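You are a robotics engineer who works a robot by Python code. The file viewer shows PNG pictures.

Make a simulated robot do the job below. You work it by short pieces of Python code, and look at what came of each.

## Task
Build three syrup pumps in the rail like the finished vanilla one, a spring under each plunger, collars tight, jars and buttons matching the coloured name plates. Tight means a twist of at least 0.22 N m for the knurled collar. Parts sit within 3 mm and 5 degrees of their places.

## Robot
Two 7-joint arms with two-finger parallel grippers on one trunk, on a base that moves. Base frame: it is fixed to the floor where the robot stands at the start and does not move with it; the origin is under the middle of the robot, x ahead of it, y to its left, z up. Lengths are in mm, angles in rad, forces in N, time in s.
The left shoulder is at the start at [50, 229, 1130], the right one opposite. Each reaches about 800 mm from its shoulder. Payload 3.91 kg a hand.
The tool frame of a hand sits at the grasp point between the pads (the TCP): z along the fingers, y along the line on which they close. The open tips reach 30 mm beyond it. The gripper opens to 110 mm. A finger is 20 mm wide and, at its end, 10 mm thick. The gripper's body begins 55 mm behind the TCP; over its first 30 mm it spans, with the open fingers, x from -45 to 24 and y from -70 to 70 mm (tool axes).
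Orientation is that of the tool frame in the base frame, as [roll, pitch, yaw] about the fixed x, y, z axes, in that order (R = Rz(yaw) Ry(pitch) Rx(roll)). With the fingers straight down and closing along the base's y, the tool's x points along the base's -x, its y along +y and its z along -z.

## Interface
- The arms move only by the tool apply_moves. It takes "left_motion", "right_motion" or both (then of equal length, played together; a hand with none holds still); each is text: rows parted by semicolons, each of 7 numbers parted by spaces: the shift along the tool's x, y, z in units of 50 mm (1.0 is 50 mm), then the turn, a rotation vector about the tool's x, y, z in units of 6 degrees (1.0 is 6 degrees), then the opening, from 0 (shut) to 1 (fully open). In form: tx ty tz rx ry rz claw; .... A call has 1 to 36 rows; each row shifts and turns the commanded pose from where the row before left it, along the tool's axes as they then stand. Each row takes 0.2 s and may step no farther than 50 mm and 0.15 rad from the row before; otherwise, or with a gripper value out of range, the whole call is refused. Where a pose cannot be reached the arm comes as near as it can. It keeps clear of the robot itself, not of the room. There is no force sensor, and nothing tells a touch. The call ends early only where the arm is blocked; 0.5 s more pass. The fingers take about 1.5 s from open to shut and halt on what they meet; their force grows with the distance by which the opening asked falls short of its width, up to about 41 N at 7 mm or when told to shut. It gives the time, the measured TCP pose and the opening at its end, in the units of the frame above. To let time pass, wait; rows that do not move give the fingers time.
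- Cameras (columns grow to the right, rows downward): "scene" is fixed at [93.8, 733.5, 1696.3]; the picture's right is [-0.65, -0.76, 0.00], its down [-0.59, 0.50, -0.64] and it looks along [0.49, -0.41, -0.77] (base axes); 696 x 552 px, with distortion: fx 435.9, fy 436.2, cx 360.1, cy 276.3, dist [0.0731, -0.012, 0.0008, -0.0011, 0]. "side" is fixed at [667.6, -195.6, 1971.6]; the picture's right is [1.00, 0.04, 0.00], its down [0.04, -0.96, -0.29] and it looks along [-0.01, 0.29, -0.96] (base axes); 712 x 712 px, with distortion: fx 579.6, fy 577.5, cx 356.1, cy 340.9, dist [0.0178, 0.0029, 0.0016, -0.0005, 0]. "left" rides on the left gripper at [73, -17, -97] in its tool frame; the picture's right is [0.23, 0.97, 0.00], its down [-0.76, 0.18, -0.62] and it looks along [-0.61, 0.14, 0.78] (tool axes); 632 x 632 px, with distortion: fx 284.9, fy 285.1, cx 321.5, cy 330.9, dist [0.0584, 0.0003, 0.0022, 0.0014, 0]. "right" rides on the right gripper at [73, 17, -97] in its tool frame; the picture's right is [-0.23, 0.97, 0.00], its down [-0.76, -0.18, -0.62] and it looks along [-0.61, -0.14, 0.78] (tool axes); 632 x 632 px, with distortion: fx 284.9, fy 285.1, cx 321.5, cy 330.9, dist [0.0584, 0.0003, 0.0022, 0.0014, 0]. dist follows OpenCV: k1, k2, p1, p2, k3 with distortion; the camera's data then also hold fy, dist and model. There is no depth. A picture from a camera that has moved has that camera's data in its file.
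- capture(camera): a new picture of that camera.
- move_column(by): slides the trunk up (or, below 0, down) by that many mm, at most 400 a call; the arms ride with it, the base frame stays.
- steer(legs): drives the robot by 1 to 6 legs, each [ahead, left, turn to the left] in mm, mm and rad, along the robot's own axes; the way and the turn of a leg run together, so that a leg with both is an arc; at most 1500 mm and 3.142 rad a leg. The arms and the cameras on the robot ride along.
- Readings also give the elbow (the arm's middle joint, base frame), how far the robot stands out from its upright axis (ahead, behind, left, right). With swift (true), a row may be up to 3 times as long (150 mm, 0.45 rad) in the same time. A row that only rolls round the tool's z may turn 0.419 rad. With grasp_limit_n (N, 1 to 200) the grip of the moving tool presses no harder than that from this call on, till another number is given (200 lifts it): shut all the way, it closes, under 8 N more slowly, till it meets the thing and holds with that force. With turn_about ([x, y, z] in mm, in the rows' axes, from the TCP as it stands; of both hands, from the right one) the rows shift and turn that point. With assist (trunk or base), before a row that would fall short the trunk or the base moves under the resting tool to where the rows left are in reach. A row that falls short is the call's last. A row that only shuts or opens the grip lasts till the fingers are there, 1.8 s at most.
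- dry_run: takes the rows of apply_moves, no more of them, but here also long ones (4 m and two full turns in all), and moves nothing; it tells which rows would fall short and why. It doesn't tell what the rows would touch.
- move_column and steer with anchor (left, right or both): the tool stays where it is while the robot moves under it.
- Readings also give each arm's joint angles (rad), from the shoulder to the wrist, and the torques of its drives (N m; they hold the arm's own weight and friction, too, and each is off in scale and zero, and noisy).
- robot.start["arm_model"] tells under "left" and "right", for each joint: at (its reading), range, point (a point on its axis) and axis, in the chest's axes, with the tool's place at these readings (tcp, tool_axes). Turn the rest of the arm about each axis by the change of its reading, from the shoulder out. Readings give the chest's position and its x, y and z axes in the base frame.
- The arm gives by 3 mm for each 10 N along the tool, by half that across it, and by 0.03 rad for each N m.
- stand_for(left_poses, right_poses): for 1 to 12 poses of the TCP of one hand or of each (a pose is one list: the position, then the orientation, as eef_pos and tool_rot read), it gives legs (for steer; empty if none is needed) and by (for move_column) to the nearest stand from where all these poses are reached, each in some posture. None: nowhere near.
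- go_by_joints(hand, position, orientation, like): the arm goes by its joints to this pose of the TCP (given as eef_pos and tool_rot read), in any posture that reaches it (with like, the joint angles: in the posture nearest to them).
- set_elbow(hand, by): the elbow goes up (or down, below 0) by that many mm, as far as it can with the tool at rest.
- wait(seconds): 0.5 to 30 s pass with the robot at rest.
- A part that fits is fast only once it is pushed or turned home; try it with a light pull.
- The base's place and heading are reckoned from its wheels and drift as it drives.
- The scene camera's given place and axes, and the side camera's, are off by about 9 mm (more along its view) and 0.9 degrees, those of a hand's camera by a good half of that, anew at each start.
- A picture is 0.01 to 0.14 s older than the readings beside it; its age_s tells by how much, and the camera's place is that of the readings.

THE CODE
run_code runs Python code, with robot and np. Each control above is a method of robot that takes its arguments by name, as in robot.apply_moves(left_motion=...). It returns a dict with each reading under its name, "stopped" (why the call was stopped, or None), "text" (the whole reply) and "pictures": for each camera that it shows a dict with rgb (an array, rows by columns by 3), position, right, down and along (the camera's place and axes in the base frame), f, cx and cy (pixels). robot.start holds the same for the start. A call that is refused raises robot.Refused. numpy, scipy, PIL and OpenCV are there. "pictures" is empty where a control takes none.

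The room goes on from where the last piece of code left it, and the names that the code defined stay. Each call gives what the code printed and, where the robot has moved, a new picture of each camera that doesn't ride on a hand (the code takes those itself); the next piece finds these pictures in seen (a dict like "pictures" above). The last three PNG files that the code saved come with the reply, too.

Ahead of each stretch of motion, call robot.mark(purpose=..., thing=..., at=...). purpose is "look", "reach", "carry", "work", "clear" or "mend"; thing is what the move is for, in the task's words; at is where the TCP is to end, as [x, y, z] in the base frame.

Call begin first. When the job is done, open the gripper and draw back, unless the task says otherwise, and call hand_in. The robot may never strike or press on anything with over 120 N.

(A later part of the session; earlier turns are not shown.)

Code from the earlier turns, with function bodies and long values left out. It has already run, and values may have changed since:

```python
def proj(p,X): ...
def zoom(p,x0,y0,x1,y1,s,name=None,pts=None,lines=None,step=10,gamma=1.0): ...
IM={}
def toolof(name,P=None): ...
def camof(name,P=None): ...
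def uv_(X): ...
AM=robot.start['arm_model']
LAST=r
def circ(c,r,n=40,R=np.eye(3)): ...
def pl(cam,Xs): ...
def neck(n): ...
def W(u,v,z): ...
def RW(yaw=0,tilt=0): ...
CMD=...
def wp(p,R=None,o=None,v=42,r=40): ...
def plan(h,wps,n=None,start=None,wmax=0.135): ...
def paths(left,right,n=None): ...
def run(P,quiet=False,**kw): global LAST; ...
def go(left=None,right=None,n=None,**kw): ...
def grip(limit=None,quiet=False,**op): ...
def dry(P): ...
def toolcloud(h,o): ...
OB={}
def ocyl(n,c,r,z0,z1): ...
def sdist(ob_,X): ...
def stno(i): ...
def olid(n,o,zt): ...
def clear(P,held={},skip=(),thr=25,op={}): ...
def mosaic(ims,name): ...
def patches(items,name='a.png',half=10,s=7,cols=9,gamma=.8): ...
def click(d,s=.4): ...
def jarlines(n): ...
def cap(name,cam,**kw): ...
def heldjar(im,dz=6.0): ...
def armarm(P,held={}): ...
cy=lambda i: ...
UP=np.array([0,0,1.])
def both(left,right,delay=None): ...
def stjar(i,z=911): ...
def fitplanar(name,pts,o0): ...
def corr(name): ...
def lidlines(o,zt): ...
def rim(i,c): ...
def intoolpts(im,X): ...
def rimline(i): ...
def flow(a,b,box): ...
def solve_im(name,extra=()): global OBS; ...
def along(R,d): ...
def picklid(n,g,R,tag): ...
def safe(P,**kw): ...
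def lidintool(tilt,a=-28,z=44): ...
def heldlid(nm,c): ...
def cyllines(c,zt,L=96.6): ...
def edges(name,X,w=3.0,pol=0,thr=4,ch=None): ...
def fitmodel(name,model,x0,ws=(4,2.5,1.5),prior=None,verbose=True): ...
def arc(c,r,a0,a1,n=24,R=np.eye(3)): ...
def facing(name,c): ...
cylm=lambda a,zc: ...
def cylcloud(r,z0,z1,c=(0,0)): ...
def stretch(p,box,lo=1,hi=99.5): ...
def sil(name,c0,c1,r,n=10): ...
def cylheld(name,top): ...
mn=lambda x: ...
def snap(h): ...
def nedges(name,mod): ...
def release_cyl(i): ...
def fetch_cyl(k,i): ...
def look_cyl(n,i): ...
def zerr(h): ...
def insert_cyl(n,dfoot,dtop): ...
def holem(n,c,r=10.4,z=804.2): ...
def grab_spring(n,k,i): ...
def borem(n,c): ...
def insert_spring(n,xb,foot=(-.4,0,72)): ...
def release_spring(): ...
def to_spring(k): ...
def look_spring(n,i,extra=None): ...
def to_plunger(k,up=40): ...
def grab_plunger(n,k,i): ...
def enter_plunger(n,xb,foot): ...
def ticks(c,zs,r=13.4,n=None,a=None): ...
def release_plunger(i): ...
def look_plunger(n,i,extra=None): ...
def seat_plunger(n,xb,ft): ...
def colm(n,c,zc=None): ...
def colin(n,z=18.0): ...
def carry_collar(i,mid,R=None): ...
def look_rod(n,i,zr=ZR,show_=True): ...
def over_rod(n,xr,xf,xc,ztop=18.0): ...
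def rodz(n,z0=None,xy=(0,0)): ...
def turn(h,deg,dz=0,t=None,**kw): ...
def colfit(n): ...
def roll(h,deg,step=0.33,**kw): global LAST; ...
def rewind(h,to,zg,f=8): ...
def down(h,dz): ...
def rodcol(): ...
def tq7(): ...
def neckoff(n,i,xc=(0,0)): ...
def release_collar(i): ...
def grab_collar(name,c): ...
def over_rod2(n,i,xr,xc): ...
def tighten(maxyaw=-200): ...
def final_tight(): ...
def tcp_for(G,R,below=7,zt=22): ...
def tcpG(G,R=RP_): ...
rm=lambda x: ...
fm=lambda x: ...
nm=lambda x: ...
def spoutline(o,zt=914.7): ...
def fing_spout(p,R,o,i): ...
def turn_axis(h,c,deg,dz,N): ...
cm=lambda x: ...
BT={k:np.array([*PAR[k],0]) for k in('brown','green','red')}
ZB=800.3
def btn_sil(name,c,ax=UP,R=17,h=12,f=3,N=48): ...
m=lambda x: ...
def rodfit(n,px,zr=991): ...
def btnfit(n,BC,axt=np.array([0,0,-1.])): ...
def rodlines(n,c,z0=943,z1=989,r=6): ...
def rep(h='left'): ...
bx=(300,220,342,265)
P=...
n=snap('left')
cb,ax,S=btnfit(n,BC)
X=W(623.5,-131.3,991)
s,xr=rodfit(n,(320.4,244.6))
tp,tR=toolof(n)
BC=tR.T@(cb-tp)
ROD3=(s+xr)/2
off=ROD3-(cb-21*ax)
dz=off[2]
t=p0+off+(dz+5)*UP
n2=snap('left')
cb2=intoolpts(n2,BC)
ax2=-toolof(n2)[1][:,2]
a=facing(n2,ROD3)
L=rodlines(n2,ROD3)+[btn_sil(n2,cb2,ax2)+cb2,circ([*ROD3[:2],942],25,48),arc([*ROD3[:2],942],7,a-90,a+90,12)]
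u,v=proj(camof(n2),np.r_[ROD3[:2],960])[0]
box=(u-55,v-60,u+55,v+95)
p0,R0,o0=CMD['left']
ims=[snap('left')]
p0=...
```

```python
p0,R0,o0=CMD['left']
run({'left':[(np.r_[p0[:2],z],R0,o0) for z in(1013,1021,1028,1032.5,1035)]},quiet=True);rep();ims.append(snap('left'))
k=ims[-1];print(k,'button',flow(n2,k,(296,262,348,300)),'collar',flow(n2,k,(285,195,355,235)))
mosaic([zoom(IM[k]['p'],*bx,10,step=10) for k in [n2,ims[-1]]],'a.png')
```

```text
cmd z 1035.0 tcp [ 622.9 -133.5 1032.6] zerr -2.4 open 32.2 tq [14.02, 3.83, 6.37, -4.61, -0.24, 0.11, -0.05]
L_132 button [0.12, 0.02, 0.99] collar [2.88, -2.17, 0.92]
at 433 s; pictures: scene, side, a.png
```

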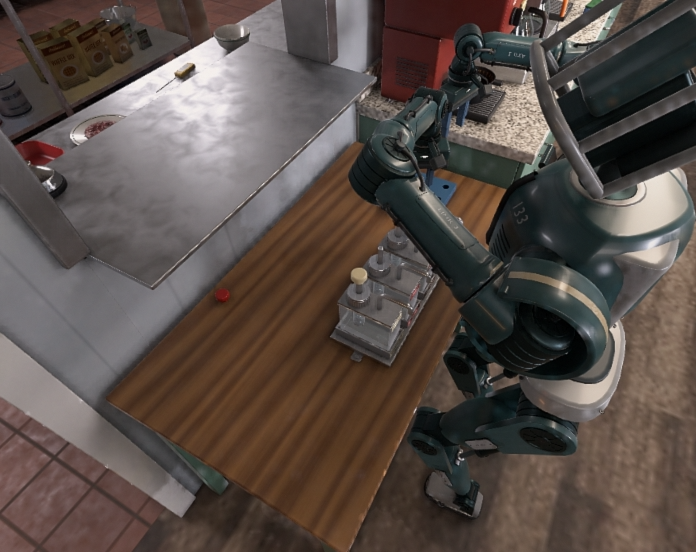

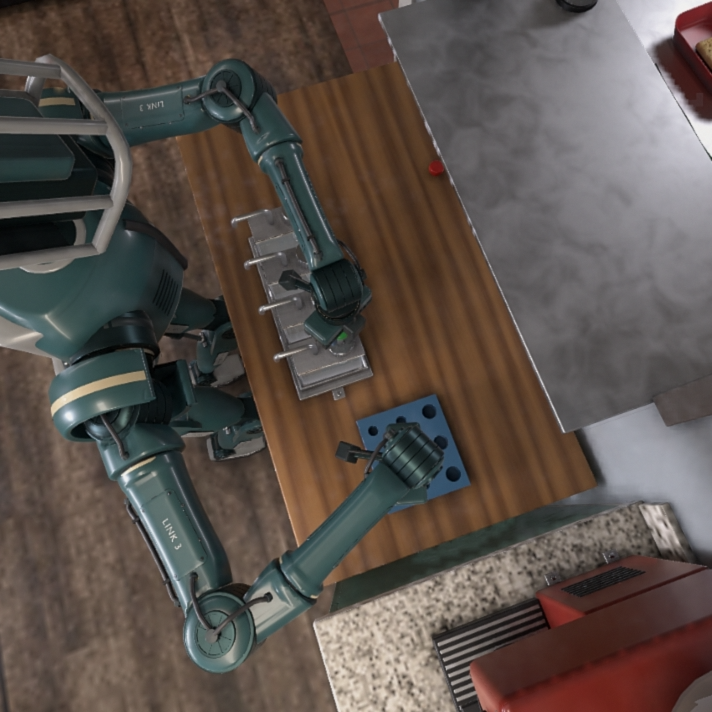

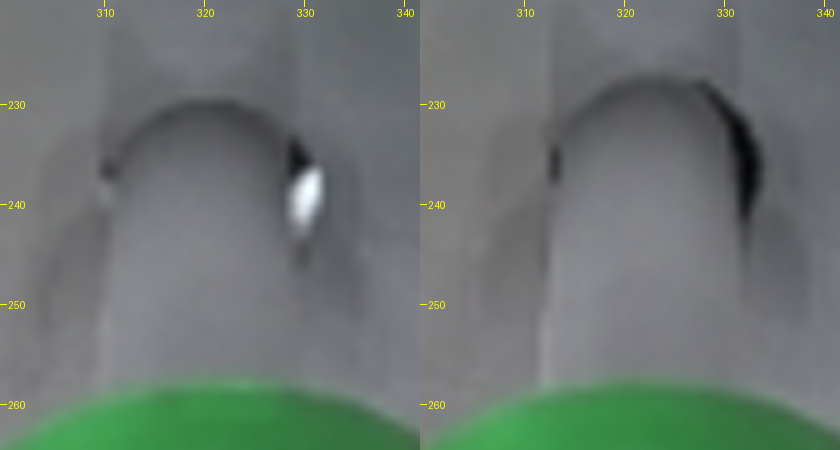

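```python
p0,R0,o0=CMD['left']
run({'left':[(np.r_[p0[:2],z],R0,o0) for z in(1030,1023,1017,1014,1012.7)]},quiet=True);rep();ims.append(snap('left'))
k=ims[-1];print(k,'button',flow(n2,k,(296,262,348,300)),'collar',flow(n2,k,(285,195,355,235)))
ocyl('btn3',W(622.7,-132.3,0),17,982,1003)
print(OB['shelf'],OB['wall'])
GR=BT['red']+ZB*UP
p0,R0,o0=CMD['left'];st=(p0+2*UP,R0,52)
def redplan(yaw,tilt):
    Rr=RW(yaw,tilt);T=tcp_for(GR,Rr,6,23.5);hv=T-Rr[:,2]*55
    P={'left':plan('left',[wp(p0+52*UP,None,52,r=22),wp(W(720,20,1062),RW(-45,10),r=60),wp(W(800,170,975),RW(yaw-10,tilt-5),r=60),wp(hv-Rr[:,2]*50,Rr,r=30),wp(hv,Rr,52,v=30)],start=st)}
    P2={'left':plan('left',[wp(T)],start=P['left'][-1])}
    return Rr,T,hv,P,P2
for yaw,tilt in((0,35),(10,35),(-15,35)):
    Rr,T,hv,P,P2=redplan(yaw,tilt);A={'left':P['left']+P2['left']};print(yaw,tilt,uv_(T))
    clear(A,skip=('red',),thr=40);dry(A)
```

```text
cmd z 1012.7 tcp [ 622.3 -133.  1015. ] zerr 2.3 open 32.2 tq [10.37, 2.47, 3.61, -3.17, -0.38, 0.28, -0.03]
L_133 button [0.18, 0.06, 0.99] collar [1.87, 6.92, 0.77]
('b', array([ 0.,  0., 21.]), array([ 886., -424., 1055.]), array([1300.,  422., 1088.])) ('b', array([ 0.,  0., 21.]), array([1012., -540.,  700.]), array([1100.,  420., 1060.]))
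0 35 [964.1 234.5 813.6]
left 22 rows; ik err 0.0 joint margin 0.13 q end [1.37, 0.22, -2.16, 0.63, 1.56, -0.51, 0.68] [(4.2, 'table', 'finger', 21), (8.8, 'btn3', 'finger', 0), (14.3, 'btn0', 'cam', 11), (17.3, 'rod3', 'finger', 0), (19.6, 'shelf', 'arm', 17), (20.1, 'lidS3_spout', 'finger', 0), (22.5, 'wall', 'finger', 21), (24.5, 'shelf', 'body', 17), (34.7, 'btn2', 'finger', 4), (39.8, 'table', 'cam', 21)]
{'left': 22} every row is in reach
10 35 [964.3 232.1 813.6]
left 23 rows; ik err 0.0 joint margin 0.13 q end [1.38, 0.16, -2.21, 0.59, 1.49, -0.59, 0.95] [(4.2, 'table', 'finger', 22), (8.8, 'btn3', 'finger', 0), (15.3, 'shelf', 'body', 21), (16.3, 'btn0', 'cam', 12), (16.4, 'wall', 'finger', 22), (17.3, 'rod3', 'finger', 0), (17.6, 'shelf', 'arm', 18), (20.1, 'lidS3_spout', 'finger', 0), (30.3, 'wall', 'body', 22), (34.9, 'btn2', 'finger', 4), (39.8, 'table', 'cam', 22)]
{'left': 23} every row is in reach
-15 35 [964.6 238.  813.6]
left 21 rows; ik err 0.0 joint margin 0.13 q end [1.32, 0.28, -1.97, 0.59, 1.78, -0.5, 0.08] [(4.2, 'table', 'finger', 20), (8.8, 'btn3', 'finger', 0), (9.6, 'shelf', 'body', 16), (13.6, 'wall', 'finger', 20), (15.2, 'shelf', 'arm', 16), (17.2, 'btn0', 'cam', 9), (17.3, 'rod3', 'finger', 0), (20.4, 'lidS3_spout', 'finger', 0), (24.2, 'wall', 'body', 20), (34.7, 'btn2', 'finger', 4), (39.8, 'table', 'cam', 20)]
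{'left': 21} every row is in reach
at 434 s; pictures: scene, side
```

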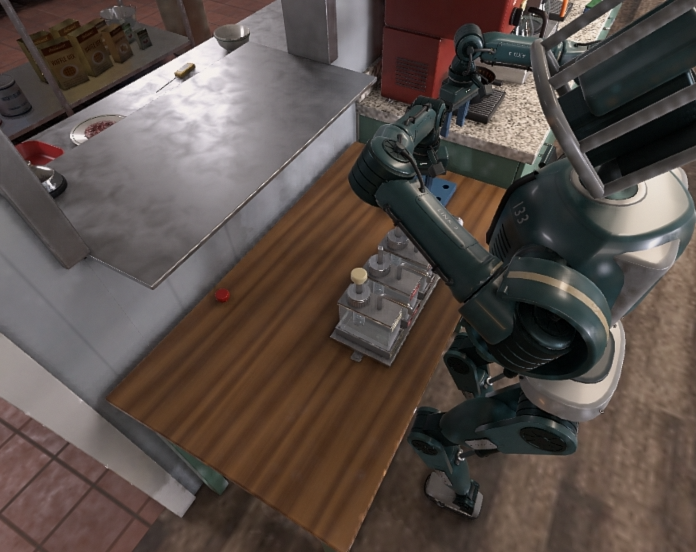

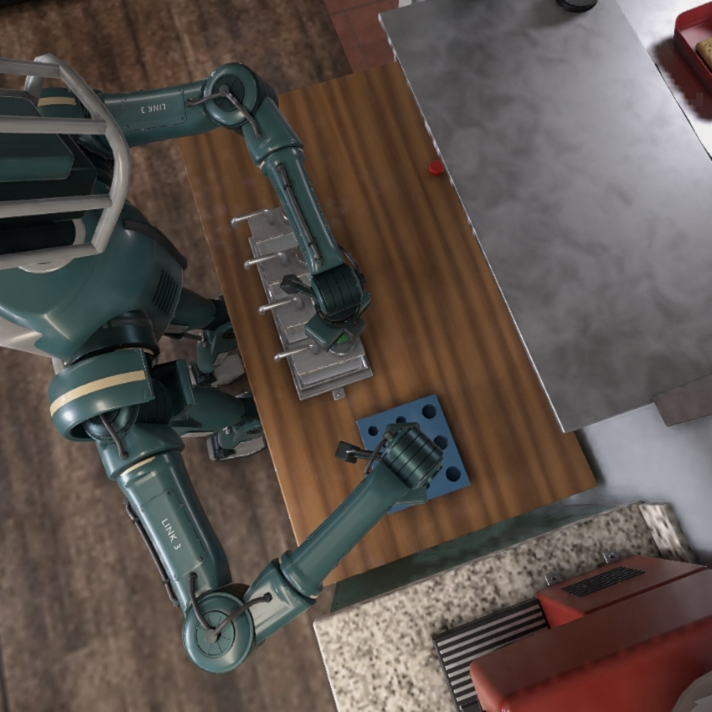

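```python
def redplan(yaw,tilt):
    Rr=RW(yaw,tilt);T=tcp_for(GR,Rr,6,23.5);hv=T-Rr[:,2]*55
    P={'left':plan('left',[wp(p0+55*UP,None,52,r=22),wp(W(735,10,1062),RW(-42,8),r=60),wp(W(825,150,985),RW(yaw-12,tilt-10),r=60),wp(hv-Rr[:,2]*35+W(0,-10,-8),Rr,r=30),wp(hv,Rr,52,v=30)],start=st)}
    P2={'left':plan('left',[wp(T)],start=P['left'][-1])}
    return Rr,T,hv,P,P2
Rr,T,hv,P,P2=redplan(0,40);A={'left':P['left']+P2['left']};print(uv_(T))
for p,R,o in A['left']: print(uv_(p),end=' ')
print();clear(A,skip=('red',),thr=45);dry(A)
# placing poses
for yaw in(0,-30,-45,-60,-75,-90):
    Rp=RW(yaw,40);Tp=tcp_for(W(622,61,1002),Rp,6,23.5)
    B={'left':plan('left',[wp(Tp+75*UP,Rp),wp(Tp)])}
    print('yaw',yaw,uv_(Tp));clear(B,skip=('btn3','rod3','rod1','lidS3'),thr=40,op={'left':50});dry(B)
print(np.round(AM['left']['range'],2).tolist())
```

```text
[962.5 234.5 812.3]
[ 622.4 -132.2 1030.9] [ 624.6 -129.4 1059.8] [ 648.1  -99.8 1066.4] [ 673.5  -67.7 1065.1] [ 698.9  -35.6 1063.8] [ 723.6   -3.3 1059.5] [ 745.2   26.9 1050.3] [ 764.3   55.5 1037. ] [ 782.6   84.  1021.3] [ 800.9  112.4 1005.5] [819.4 138.2 987.1] [839.6 162.4 963.3] [860.6 183.3 935. ] [881.5 202.8 905.7] [901.2 220.9 878.5] [918.2 230.5 861.9] [927.1 234.5 854.4] [934.5 234.5 845.7] [946.7 234.5 831.1] [957.2 234.5 818.6] [962.5 234.5 812.3] 
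left 21 rows; ik err 0.0 joint margin 0.13 q end [1.41, 0.24, -2.28, 0.75, 1.35, -0.4, 1.0] [(3.9, 'table', 'finger', 20), (8.8, 'btn3', 'finger', 0), (17.3, 'rod3', 'finger', 0), (20.3, 'lidS3_spout', 'finger', 0), (22.6, 'wall', 'finger', 20), (26.7, 'table', 'cam', 20), (32.7, 'shelf', 'body', 12), (36.1, 'btn0', 'cam', 11), (42.5, 'shelf', 'arm', 17), (43.1, 'btn2', 'finger', 4)]
{'left': 21} every row is in reach
yaw 0 [ 606.9   61.  1014. ]
left 13 rows; ik err 0.0 joint margin 0.16 q end [2.37, -0.01, -2.2, 2.35, 1.17, -1.06, 2.44] [(5.3, 'btn2', 'finger', 3), (17.6, 'rod2', 'finger', 3)]
{'left': 13} every row is in reach
yaw -30 [ 608.9   68.6 1014. ]
left 11 rows; ik err 0.0 joint margin 0.05 q end [2.15, 0.42, -2.18, 2.46, 0.81, -0.97, 1.84] [(6.2, 'btn2', 'finger', 3), (18.7, 'rod2', 'finger', 3), (30.3, 'lidS1_spout', 'finger', 10), (31.9, 'btn0', 'finger', 10), (37.0, 'vlid_spout', 'cam', 10), (38.9, 'btn0', 'body', 10)]
{'left': 11} every row is in reach
yaw -45 [ 611.3   71.7 1014. ]
left 10 rows; ik err 0.0 joint margin 0.07 q end [2.04, 0.62, -2.13, 2.44, 0.84, -0.81, 1.39] [(4.8, 'btn2', 'finger', 2), (18.9, 'rod2', 'finger', 2), (23.9, 'lidS1_spout', 'finger', 9), (31.2, 'btn0', 'finger', 9), (35.9, 'vlid_spout', 'cam', 9), (37.7, 'btn0', 'body', 9)]
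{'left': 10} every row is in reach
yaw -60 [ 614.4   74.1 1014. ]
left 9 rows; ik err 0.0 joint margin 0.13 q end [1.96, 0.76, -2.07, 2.38, 1.07, -0.66, 0.84] [(7.7, 'btn2', 'finger', 2), (17.2, 'lidS1_spout', 'finger', 8), (21.0, 'rod2', 'finger', 2), (35.0, 'btn0', 'finger', 8), (36.8, 'vlid_spout', 'cam', 8), (37.7, 'btn0', 'body', 8)]
{'left': 9} every row is in reach
yaw -75 [ 618.1   75.6 1014. ]
left 10 rows; ik err 0.0 joint margin 0.19 q end [1.85, 0.83, -1.96, 2.28, 1.48, -0.62, 0.17] [(8.1, 'btn2', 'finger', 2), (13.8, 'lidS1_spout', 'finger', 9), (21.4, 'rod2', 'finger', 2), (33.7, 'btn0', 'cam', 9), (38.2, 'btn0', 'body', 9)]
{'left': 10} every row is in reach
yaw -90 [ 622.    76.1 1014. ]
left 11 rows; ik err 0.0 joint margin 0.18 q end [1.69, 0.84, -1.79, 2.15, 1.82, -0.76, -0.39] [(10.6, 'btn2', 'finger', 3), (13.6, 'lidS1_spout', 'finger', 10), (23.8, 'rod2', 'finger', 3), (27.8, 'btn0', 'cam', 10), (39.0, 'btn0', 'body', 10)]
{'left': 11} every row is in reach
[[-1.15, 2.97], [-0.4, 2.57], [-2.57, 2.57], [0.03, 2.51], [-2.86, 2.86], [-2.01, 2.01], [-3.0, 3.0]]
at 434 s; pictures: scene, side
```

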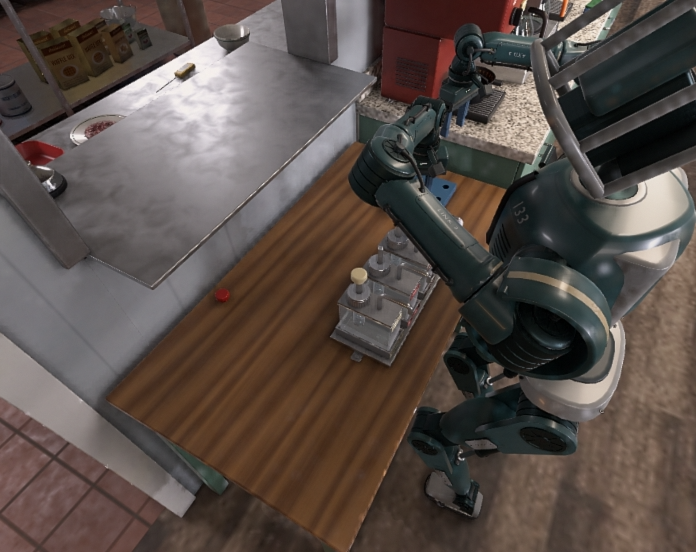

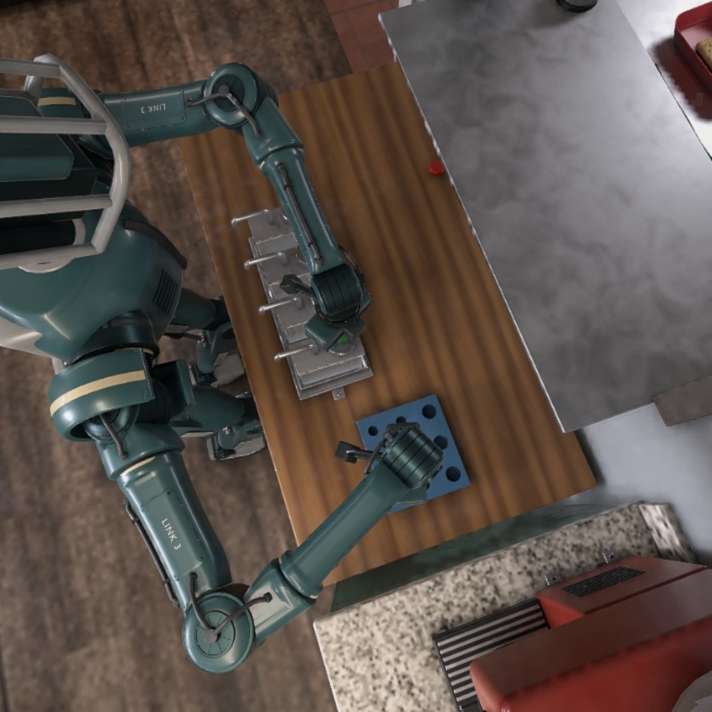

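```python
robot.mark(purpose="clear",thing="green button",at=(p0+55*UP).tolist())
run({'left':[st]},quiet=True);rep()
robot.mark(purpose="reach",thing="red button",at=T.tolist())
run(P)
n=snap('left');print(n,corr(n))
S=btn_sil(n,GR);xr_=fitmodel(n,lambda x:[(S+[x[0],x[1],ZB],0)],GR[:2],ws=(4,2.5,1.5));print(uv_([*xr_,0]))
u,v=proj(camof(n),GR)[0];box=(u-60,v-60,u+60,v+60)
mosaic([zoom(IM[n]['p'],0,0,632,632,1,step=0),zoom(IM[n]['p'],*box,5.26,step=20,gamma=.7,lines=pl(camof(n),[S+[*xr_,ZB],circ([*xr_,779.4],11,24)]))],'a.png')
```

```text
cmd z 1014.7 tcp [ 623.  -132.3 1013. ] zerr -1.7 open 51.9 tq [13.37, 3.41, 5.29, -3.51, -0.27, 0.17, 0.02]
t 439.0 rows 17 chest [ 252.5   33.1 1178.2]
left uvz [924.4 235.3 855.2] err [-2.7  0.9  0.8] mrad [4.3 3.1 6.7] open 51.9 q [1.52, 0.45, -2.13, 1.16, 0.98, -0.6, 1.25] tq [16.56, -0.21, 5.15, -2.96, -0.56, 0.4, -0.01]
L_134 [ 2.6  0.1 -0.7]
L_134 edges [59] med res 0.33
[982.9 235.    0. ]
at 439 s; pictures: scene, side, a.png
```

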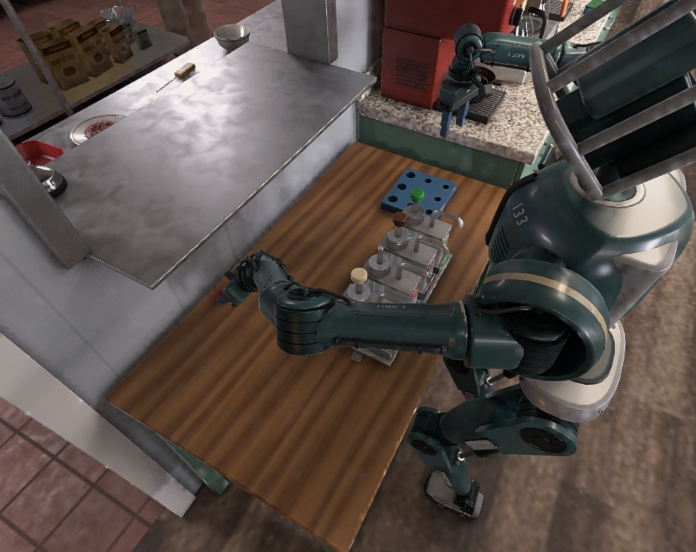

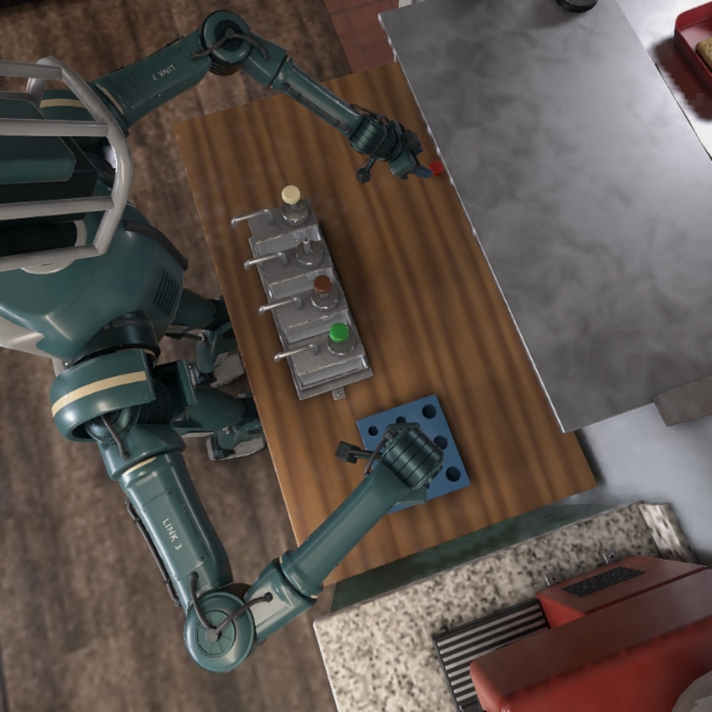

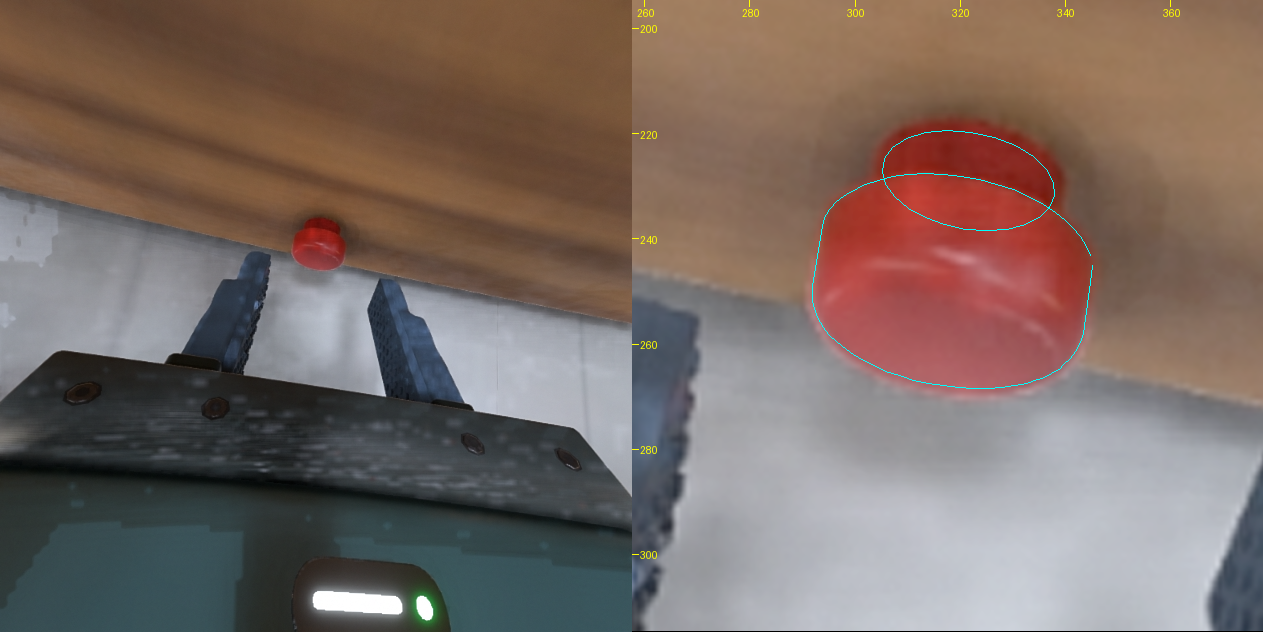

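```python
x3=fitmodel(n,lambda x:[(S+x,0)],np.r_[xr_,ZB],ws=(2.5,1.5));print('free fit',uv_(x3))
cr=corr(n);print(uv_(cr))
GS=W(979.3,235,802.0)
T2=tcp_for(GS,Rr,6,23.5)+cr
print(uv_(T2))
P=paths([wp(T2-Rr[:,2]*14,None,50,v=28,r=8),wp(T2,None,48,v=12)],None)
clear(P,skip=('red',),thr=45)
safe(P)
n1=n;n=snap('left');print(n,uv_(corr(n)))
c0=GS;S=btn_sil(n,c0);x4=fitmodel(n,lambda x:[(S+x,0)],c0,ws=(4,2.5,1.5));print('free fit',uv_(x4))
tp,tR=toolof(n);print('in tool',tR.T@(x4-6*UP-tp))
u,v=proj(camof(n),c0)[0];box=(u-80,v-90,u+80,v+70)
mosaic([zoom(IM[n]['p'],*box,4,step=20,gamma=.7),zoom(IM[n]['p'],*box,4,step=20,gamma=.7,lines=pl(camof(n),[S+x4,circ(x4-21*UP,12,24)]))],'a.png')
```

```text
L_134 edges [59] med res 0.29
free fit [979.5 234.5 802.3]
[ 2.4 -0.8 -0.7]
[966.6 234.2 813.3]
left 4 rows; ik err 0.0 joint margin 0.44 q end [1.36, 0.27, -2.1, 0.73, 1.25, -0.47, 0.92] [(4.9, 'table', 'finger', 3), (18.4, 'wall', 'finger', 3), (27.7, 'table', 'cam', 3), (41.3, 'shelf', 'arm', 0), (43.7, 'shelf', 'body', 2)]
t 440.5 rows 4 chest [ 252.7   33.2 1178.1]
left uvz [965.8 234.9 811.8] err [-0.8  0.7 -1.5] mrad [1.2 5.1 2.1] open 47.9 q [1.35, 0.28, -2.07, 0.73, 1.24, -0.48, 0.92] tq [18.55, 0.62, 3.41, -2.77, -0.52, 0.62, 0.03]
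L_135 [ 0.8 -0.7  1.4]
L_135 edges [62] med res 0.23
free fit [979.6 234.2 801.7]
in tool [-0.2 -0.7 21.2]
at 441 s; pictures: scene, side, a.png
```

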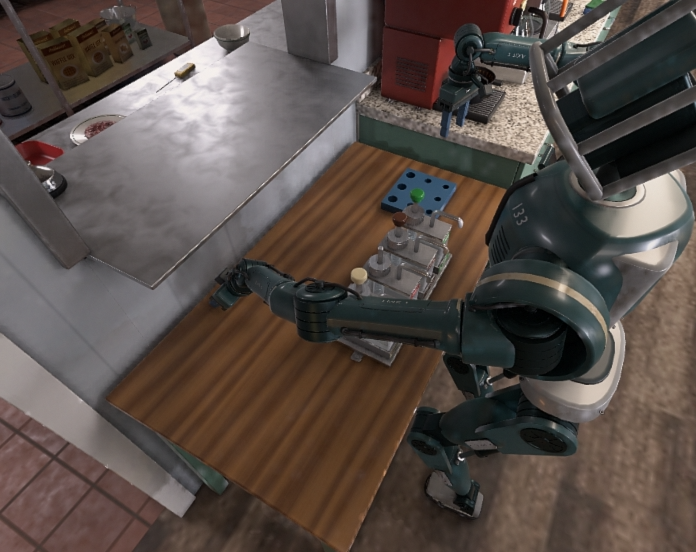

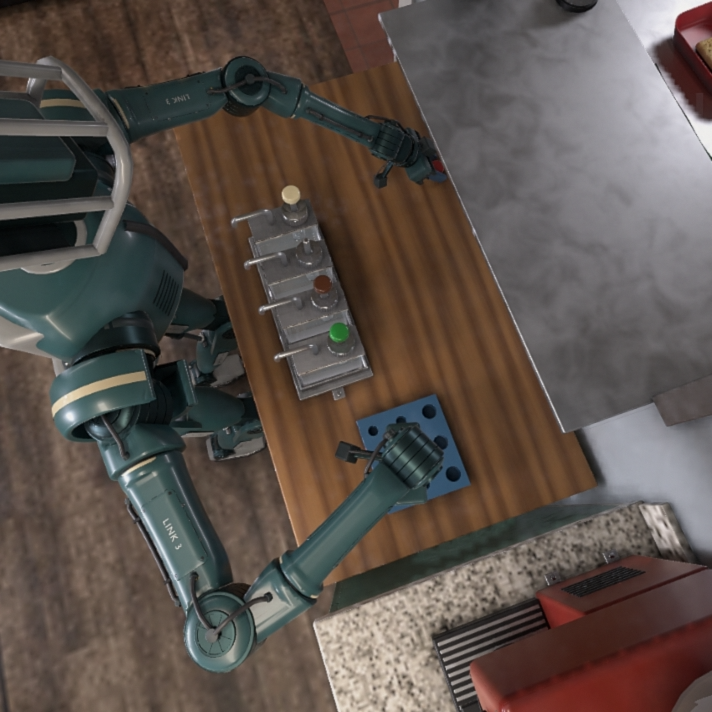

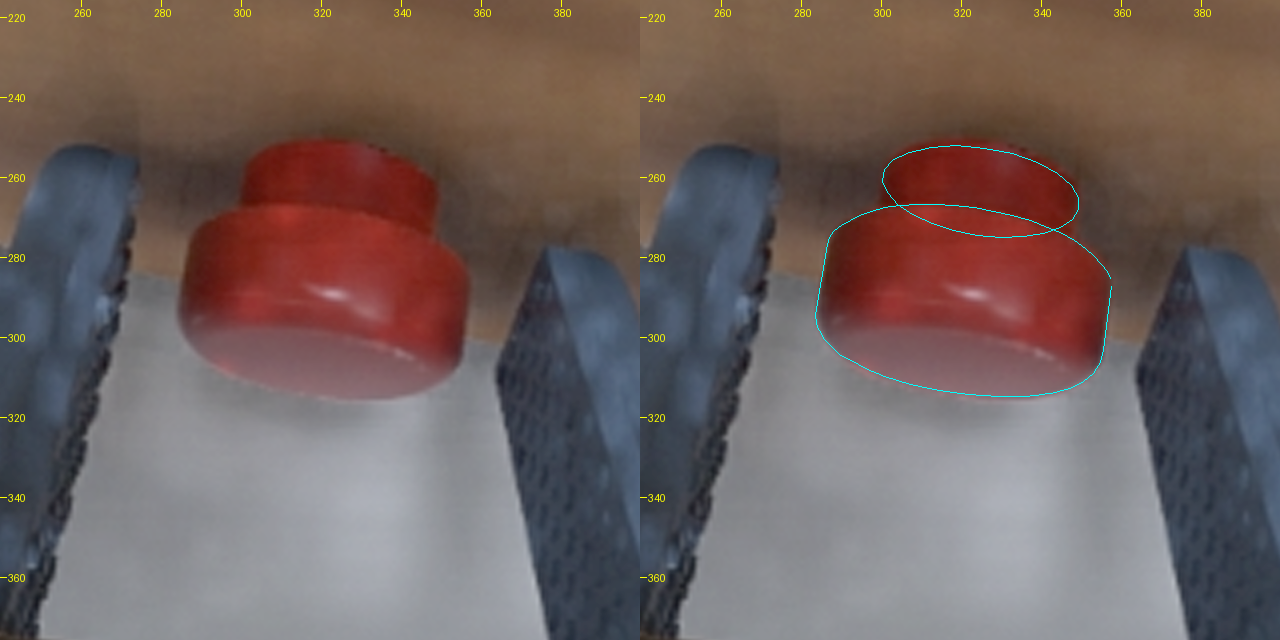

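```python
cap('sd_b','side',stand='s_0')
grip(40,left=0)
nb=snap('left');OB.pop('red',None)
S=btn_sil(nb,x4);x5=fitmodel(nb,lambda x:[(S+x,0)],x4,ws=(2.5,1.5));print('free fit',uv_(x5),flow(n,nb,(298,250,345,312)))
tp4,tR4=toolof(n);tp,tR=toolof(nb)
BC=tR4.T@(x4-tp4);print(BC,tR.T@(x5-tp));AXT=tR.T@UP;print('axis in tool',AXT)
mosaic([zoom(IM[nb]['p'],*box,4,step=20,gamma=.7),zoom(IM[nb]['p'],*box,4,step=20,gamma=.7,lines=pl(camof(nb),[S+x5,circ(x5-21*UP,12,24)]))],'a.png')
HB=np.array([tR.T@(q-tp) for q in cylcloud(17,0,21)*[1,1,-1]+x5])
Rp=RW(-80,40);ROD1=W(621.8,61,991)
hov=ROD1+(21+22)*UP-Rp@BC
p0=CMD['left'][0]
P=paths([wp(p0-Rr[:,2]*22+8*UP,r=15),wp(p0-Rr[:,2]*100,r=40),wp(W(835,195,985),RW(-20,38),r=50),wp(W(740,120,1075),RW(-55,38),r=50),wp(hov+W(25,5,22),RW(-76,40),r=20),wp(hov,Rp,v=25)],None)
for p,R,o in P['left']: print(uv_(p),end=' ')
print();clear(P,held={'left':HB},op={'left':34},thr=45);dry(P);armarm(P)
```

```text
t 441.3 rows 1 chest [ 252.5   33.1 1178.2]
left uvz [965.4 236.4 812.2] err [-1.2  2.2 -1.1] mrad [1.2 3.1 2.1] open 31.9 q [1.35, 0.28, -2.07, 0.73, 1.23, -0.48, 0.92] tq [17.38, 0.24, 3.41, -2.66, -0.43, 0.54, 0.05]
L_136 edges [60] med res 0.27
free fit [978.5 236.3 801.4] [2.22, -2.04, 0.93]
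[-4.1 -0.7 16.6] [-2.9  0.  16.7]
axis in tool [-0.6  0.  -0.8]
[958.6 234.2 827.4] [940.6 234.2 850.4] [913.2 233.2 879.4] [888.  225.6 910.3] [865.6 212.8 941.8] [842.7 198.7 972.4] [821.7 184.  996.5] [ 801.7  168.7 1016.6] [ 781.3  152.6 1035.8] [ 760.6  136.7 1054.2] [ 737.2  121.8 1066.2] [ 707.   106.2 1071.2] [ 673.7   91.8 1068.8] [ 647.6   81.3 1064.5] [ 629.2   76.5 1052.1] [ 620.1   74.7 1044.1] 
left 16 rows; ik err 0.0 joint margin 0.28 q end [1.97, 0.83, -1.97, 2.24, 1.78, -0.64, -0.08] [(9.4, 'table', 'held', 0), (11.9, 'table', 'finger', 0), (19.6, 'wall', 'held', 0), (21.6, 'rod1', 'held', 15), (22.4, 'wall', 'finger', 0), (23.0, 'shelf', 'body', 6), (24.5, 'rod1', 'finger', 15), (34.7, 'shelf', 'arm', 1), (34.7, 'table', 'cam', 0), (44.6, 'lidS1_spout', 'finger', 15)]
{'left': 16} every row is in reach
arm-arm (306, 15)
at 441 s; pictures: scene, side, a.png
```

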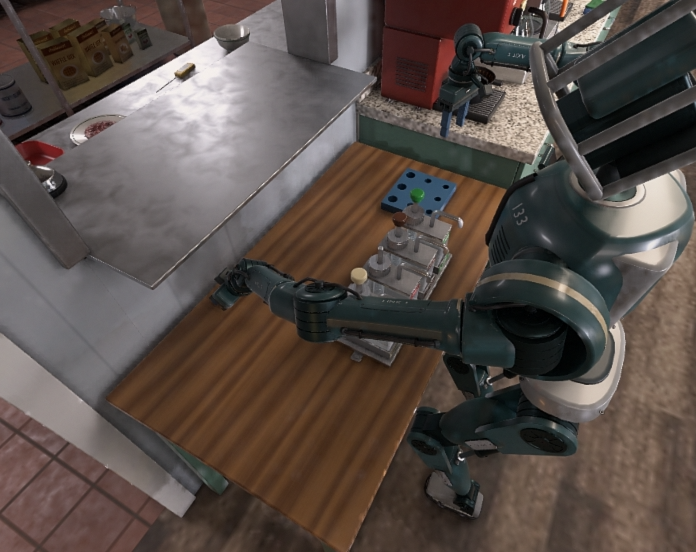

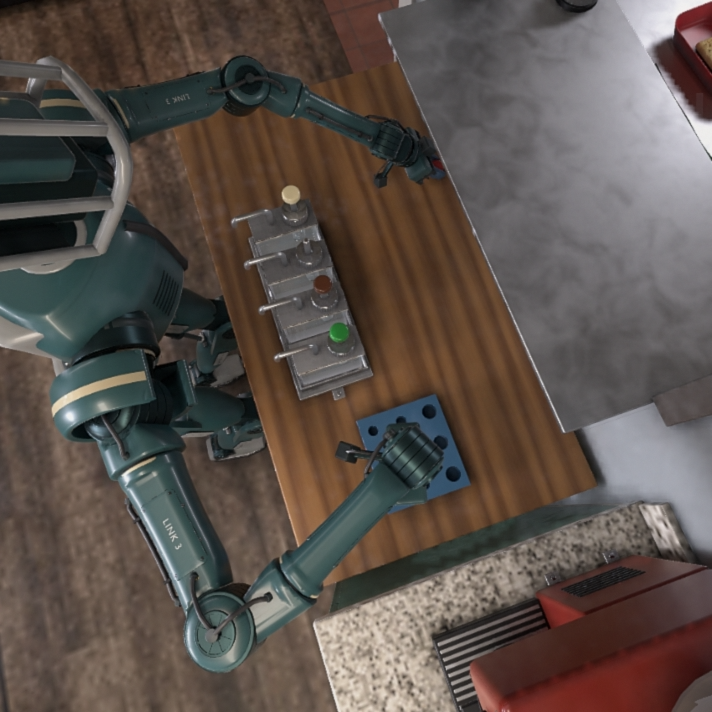

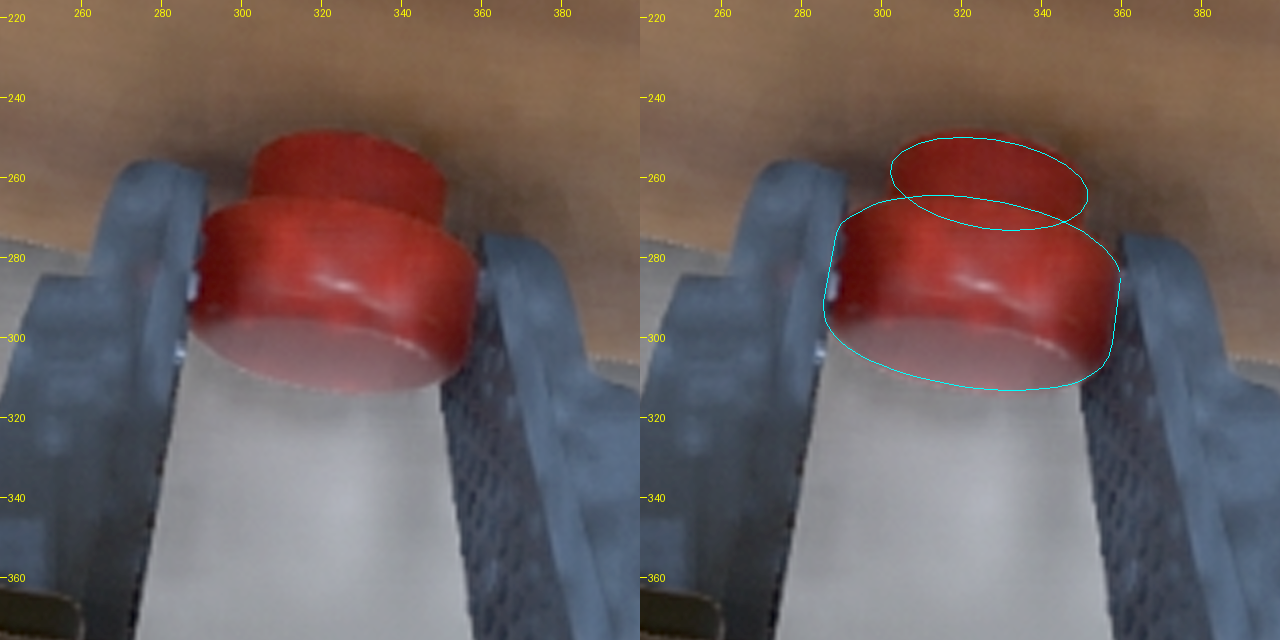

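```python
BC=tR.T@(x5-tp);hov=ROD1+(21+22)*UP-Rp@BC
P=paths([wp(p0-Rr[:,2]*24+5*UP,r=15),wp(p0-Rr[:,2]*110+W(-8,0,-3),r=40),wp(W(815,185,992),RW(-12,40),r=50),wp(W(728,115,1078),RW(-48,40),r=50),wp(hov+W(25,3,24),RW(-75,40),r=20),wp(hov,Rp,v=25)],None)
clear(P,held={'left':HB},op={'left':34},thr=50);dry(P)
```

```text
left 17 rows; ik err 0.0 joint margin 0.27 q end [1.97, 0.82, -1.97, 2.24, 1.78, -0.63, -0.07] [(9.3, 'table', 'held', 0), (11.9, 'table', 'finger', 0), (17.6, 'btn0', 'cam', 7), (20.2, 'wall', 'held', 0), (22.4, 'rod1', 'held', 16), (23.1, 'wall', 'finger', 0), (24.9, 'rod1', 'finger', 16), (34.7, 'table', 'cam', 0), (38.0, 'shelf', 'arm', 1), (42.1, 'shelf', 'body', 0), (45.1, 'lidS1_spout', 'finger', 16), (47.3, 'lidS1_spout', 'held', 16), (49.3, 'col0', 'cam', 5)]
{'left': 17} every row is in reach
at 441 s; pictures: scene, side
```

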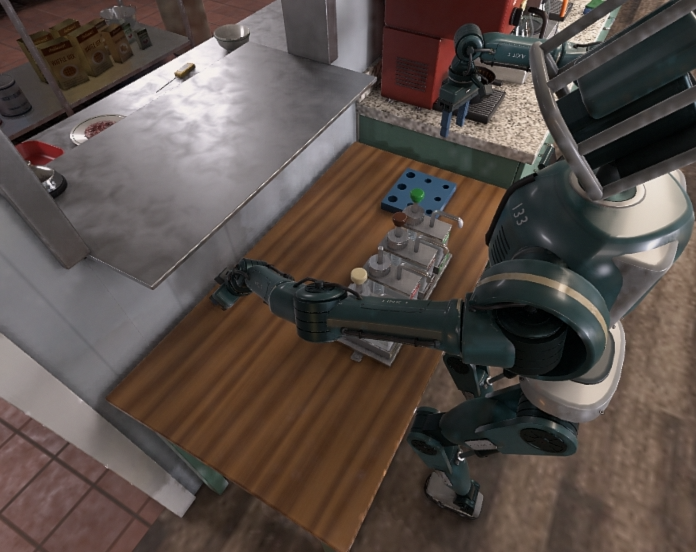

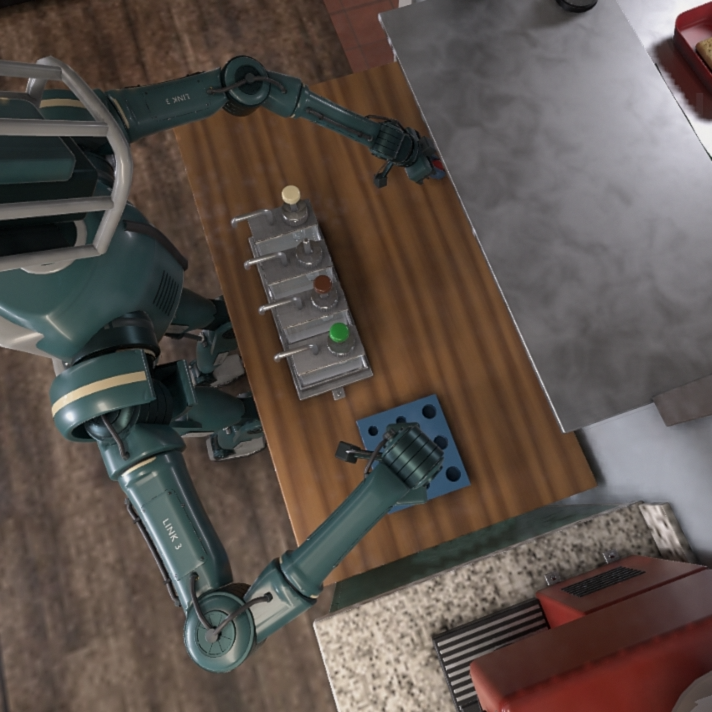

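```python
def margin(P,obs,parts=('body','cam','finger')):
    prev=CMD['left'];m=1e9;D=toolcloud('left',34)
    for p,R,o in P['left']:
        for pp,RR in((p,R),((p+prev[0])/2,R),((p+prev[0])/2,prev[1])):
            for k in parts: m=min(m,sdist(OB[obs],D[k]@RR.T+pp).min())
        prev=(p,R,o)
    return round(float(m),1)
res=[]
for u3 in(815,825,835):
  for v3 in(185,205):
    for z3 in(995,1015):
      for y3 in(-12,-20):
        Q=paths([wp(p0-Rr[:,2]*24+5*UP,r=15),wp(p0-Rr[:,2]*110+W(-4,0,-2),r=40),wp(W(u3,v3,z3),RW(y3,40),r=50),wp(W(735,130,1080),RW(-48,40),r=50),wp(hov+W(25,3,24),RW(-75,40),r=20),wp(hov,Rp,v=25)],None)
        res.append((min(margin(Q,'shelf'),margin(Q,'btn0')),u3,v3,z3,y3,Q))
res.sort(key=lambda r:-r[0]);print([r[:5] for r in res[:4]])
P=res[0][5];clear(P,held={'left':HB},op={'left':34},thr=45)
if res[0][0]>28:
    robot.mark(purpose="carry",thing="red button",at=(ROD1+11*UP-Rp@BC).tolist())
    safe(P)
    n=snap('left');print(n,uv_(corr(n)))
    tp,tR=toolof(n);cb=tp+tR@BC;ax=tR@AXT;S=btn_sil(n,cb,ax);print('button',uv_(cb),'axis',uv_(ax*100))
    u,v=proj(camof(n),ROD1)[0];box=(round(u)-55,round(v)-100,round(u)+55,round(v)+110)
    a=facing(n,ROD1)
    L=[circ(ROD1,4.3,24),S+cb,circ(cb-21*ax,12,24),circ([*ROD1[:2],942],25,48)]+rodlines(n,ROD1)
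    mosaic([zoom(IM[n]['p'],*box,4.5,step=20),zoom(IM[n]['p'],*box,4.5,step=20,lines=pl(camof(n),L))],'a.png')
```

```text
[(35.6, 815, 205, 995, -20), (32.3, 815, 205, 1015, -12), (31.3, 835, 205, 995, -12), (31.0, 815, 185, 1015, -20)]
left 16 rows; ik err 0.0 joint margin 0.27 q end [1.99, 0.81, -1.99, 2.24, 1.79, -0.62, -0.08] [(9.3, 'table', 'held', 0), (11.8, 'table', 'finger', 0), (20.2, 'wall', 'held', 0), (22.4, 'rod1', 'held', 15), (23.0, 'wall', 'finger', 0), (24.9, 'rod1', 'finger', 15), (34.6, 'table', 'cam', 0), (35.6, 'shelf', 'body', 5), (37.1, 'shelf', 'arm', 1), (44.9, 'btn0', 'cam', 7)]
t 445.0 rows 16 chest [ 251.9   33.7 1182.5]
left uvz [ 619.9   72.4 1042. ] err [ 0.4 -1.4 -2.9] mrad [3.4 4.2 1.2] open 31.9 q [1.98, 0.8, -2.0, 2.24, 1.77, -0.61, -0.07] tq [10.96, -0.75, 5.63, -2.05, -0.32, 0.76, 0.03]
L_137 [-0.3  1.4  2.5]
button [ 622.1   59.7 1031.5] axis [  0.4   0.1 100. ]
at 445 s; pictures: scene, side, a.png
```

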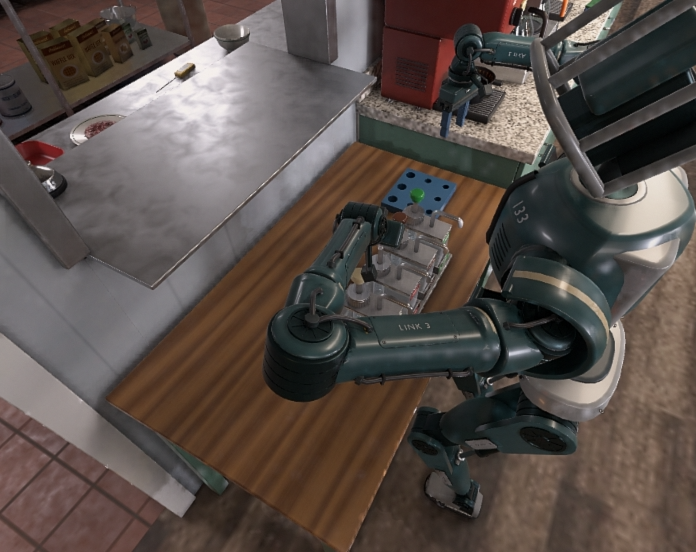

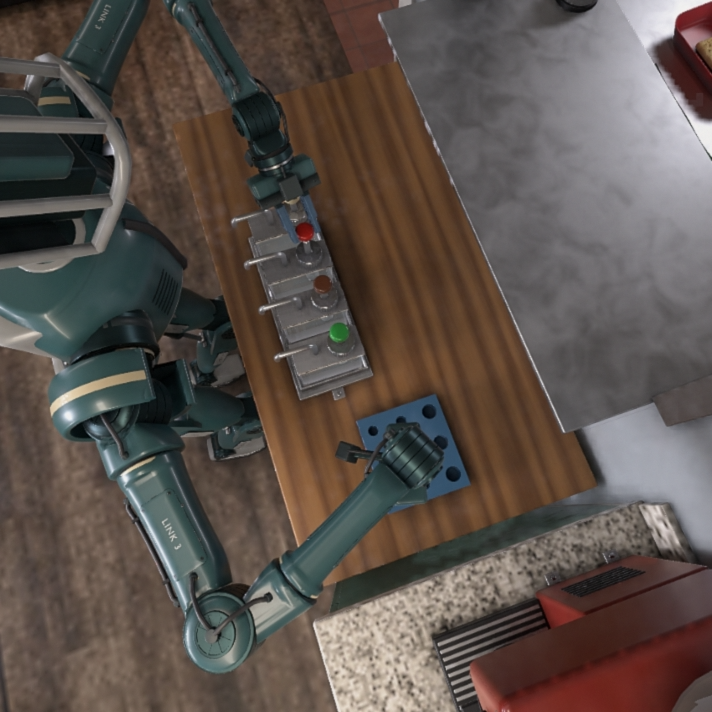

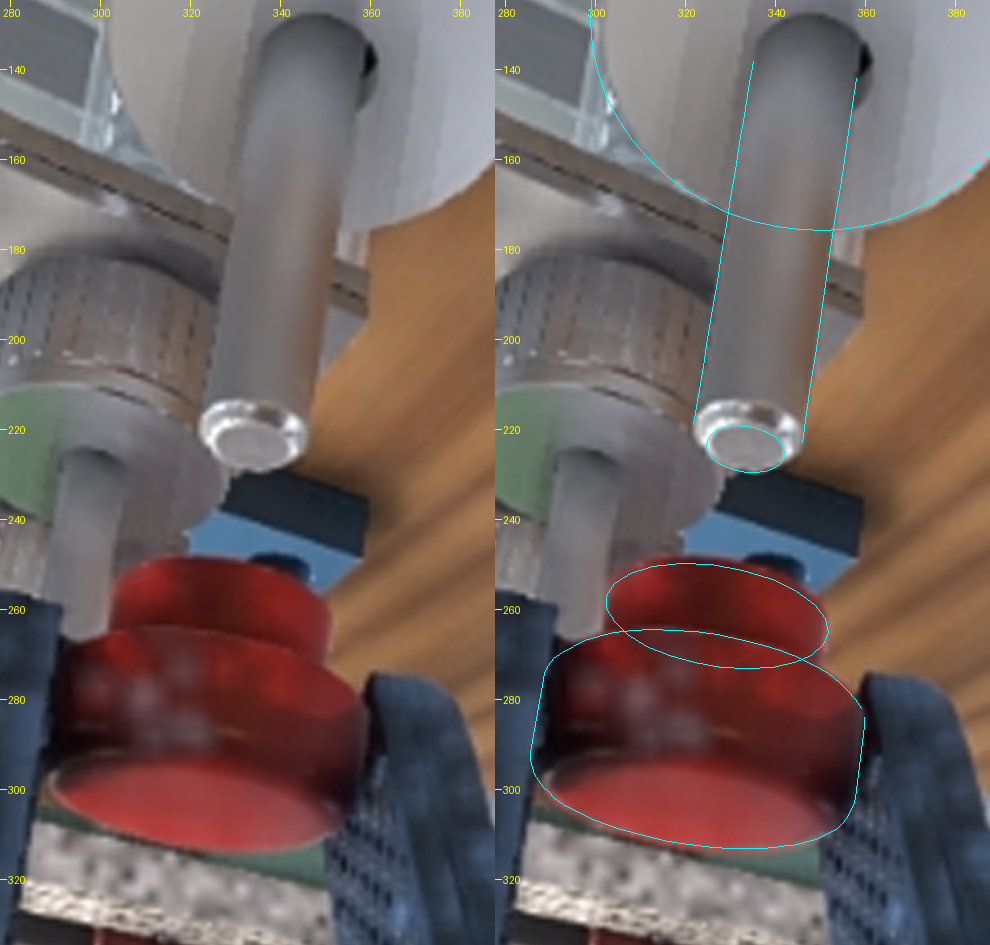

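```python
cap('sd_c','side',stand='s_0')
out=[]
def sidefit(nm,c,ax=UP):
    S=btn_sil(nm,c,ax);x=fitmodel(nm,lambda x:[(S+c+np.r_[x,0],0)],[0,0],ws=(2.5,1.5));return c+np.r_[x,0],S
for nm,c in(('red',cb),('brown',W(622,-36.3,1002)),('green',W(622.6,-132.4,1002))):
    x,S_=sidefit('sd_c',c);print(nm,uv_(x),uv_(x-c));u,v=proj(camof('sd_c'),x)[0]
    out.append(zoom(IM['sd_c']['p'],u-18,v-18,u+18,v+30,10,step=10,lines=pl(camof('sd_c'),[S_+x])))
u,v=proj(camof('sd_b'),ROD1)[0]
out.append(zoom(IM['sd_b']['p'],u-18,v-18,u+18,v+30,10,step=10,lines=pl(camof('sd_b'),[circ(ROD1,6,24),circ([*ROD1[:2],942],25,36)])))
mosaic(out,'a.png')
xc=fitmodel(n,lambda x:[(circ(x,25,64),0)],[*ROD1[:2],942],ws=(3,1.5));print('collar',uv_(xc))
xq=fitmodel(n,lambda x:[(circ(x,4.3,24),0)]+[(l,0) for l in rodlines(n,x,x[2]-45,x[2]-5)],ROD1,ws=(2,1.2),prior=[3,3,1]);print('rod',uv_(xq))
x6=fitmodel(n,lambda x:[(S+x,0)],cb,ws=(2,1.2));print('button',uv_(x6))
```

```text
sd_c edges [48] med res 0.33
red [ 622.4   59.9 1031.5] [0.3 0.3 0. ]
sd_c edges [52] med res 0.23
brown [ 622.9  -36.  1002. ] [0.9 0.3 0. ]
sd_c edges [48] med res 0.13
green [ 622.4 -132.2 1002. ] [-0.2  0.2  0. ]
L_137 edges [46] med res 0.19
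collar [623.   59.6 940.8]
L_137 edges [19, 10, 11] med res 0.15
rod [622.   60.7 990.8]
L_137 edges [51] med res 0.18
button [ 620.9   62.2 1032.6]
at 445 s; pictures: a.png
```

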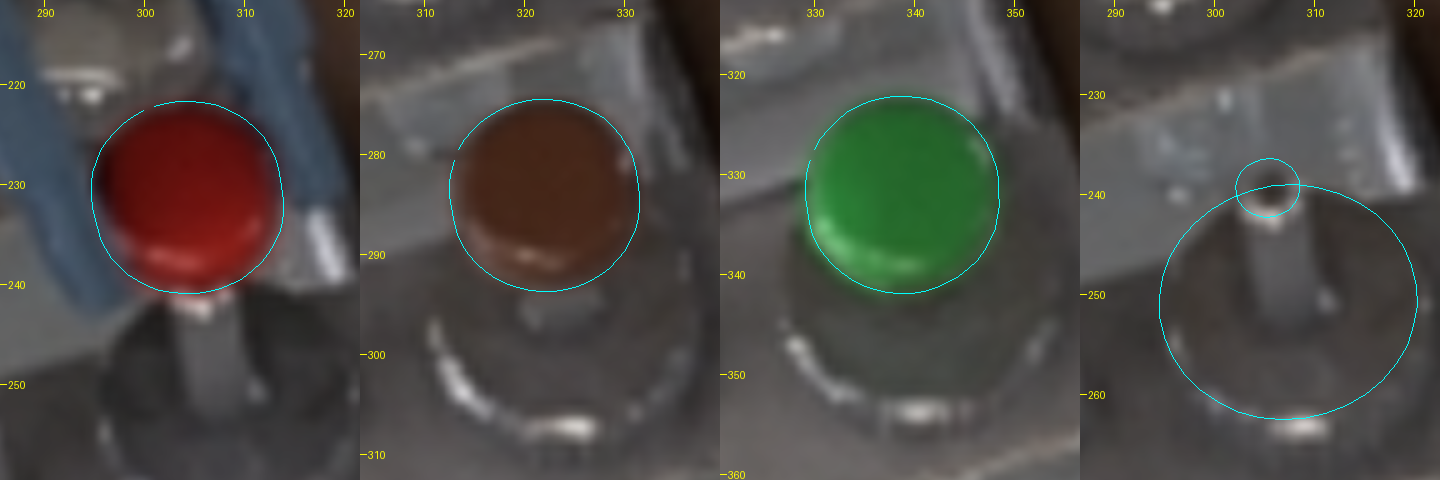

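```python
p0,R0,o0=CMD['left'];p0=p0+W(-.2,.6,0)
run({'left':[(p0-d*UP,R0,o0) for d in(6,12,15.5)]},quiet=True);rep()
n2=snap('left');cap('sd_d','side',stand='s_0')
tp,tR=toolof(n2);cb2=tp+tR@BC;ax=tR@AXT;S=btn_sil(n2,cb2,ax);print('button',uv_(cb2))
x,S_=sidefit('sd_d',cb2);print('side',uv_(x))
u,v=proj(camof(n2),ROD1)[0];box=(round(u)-55,round(v)-110,round(u)+55,round(v)+80)
L=[S+cb2,circ(cb2-21*ax,12,24),circ([*ROD1[:2],942],25,48),np.linspace(cb2,cb2-70*ax,5)]+rodlines(n2,ROD1)
mosaic([zoom(IM[n2]['p'],*box,4.5,step=20),zoom(IM[n2]['p'],*box,4.5,step=20,lines=pl(camof(n2),L))],'a.png')
```

```text
cmd z 1029.4 tcp [ 618.5   74.1 1029. ] zerr -0.4 open 31.9 tq [11.17, -0.78, 5.77, -1.8, -0.31, 0.85, 0.06]
button [ 620.7   61.3 1018. ]
sd_d edges [49] med res 0.29
side [ 621.5   60.  1018. ]
at 446 s; pictures: scene, side, a.png
```

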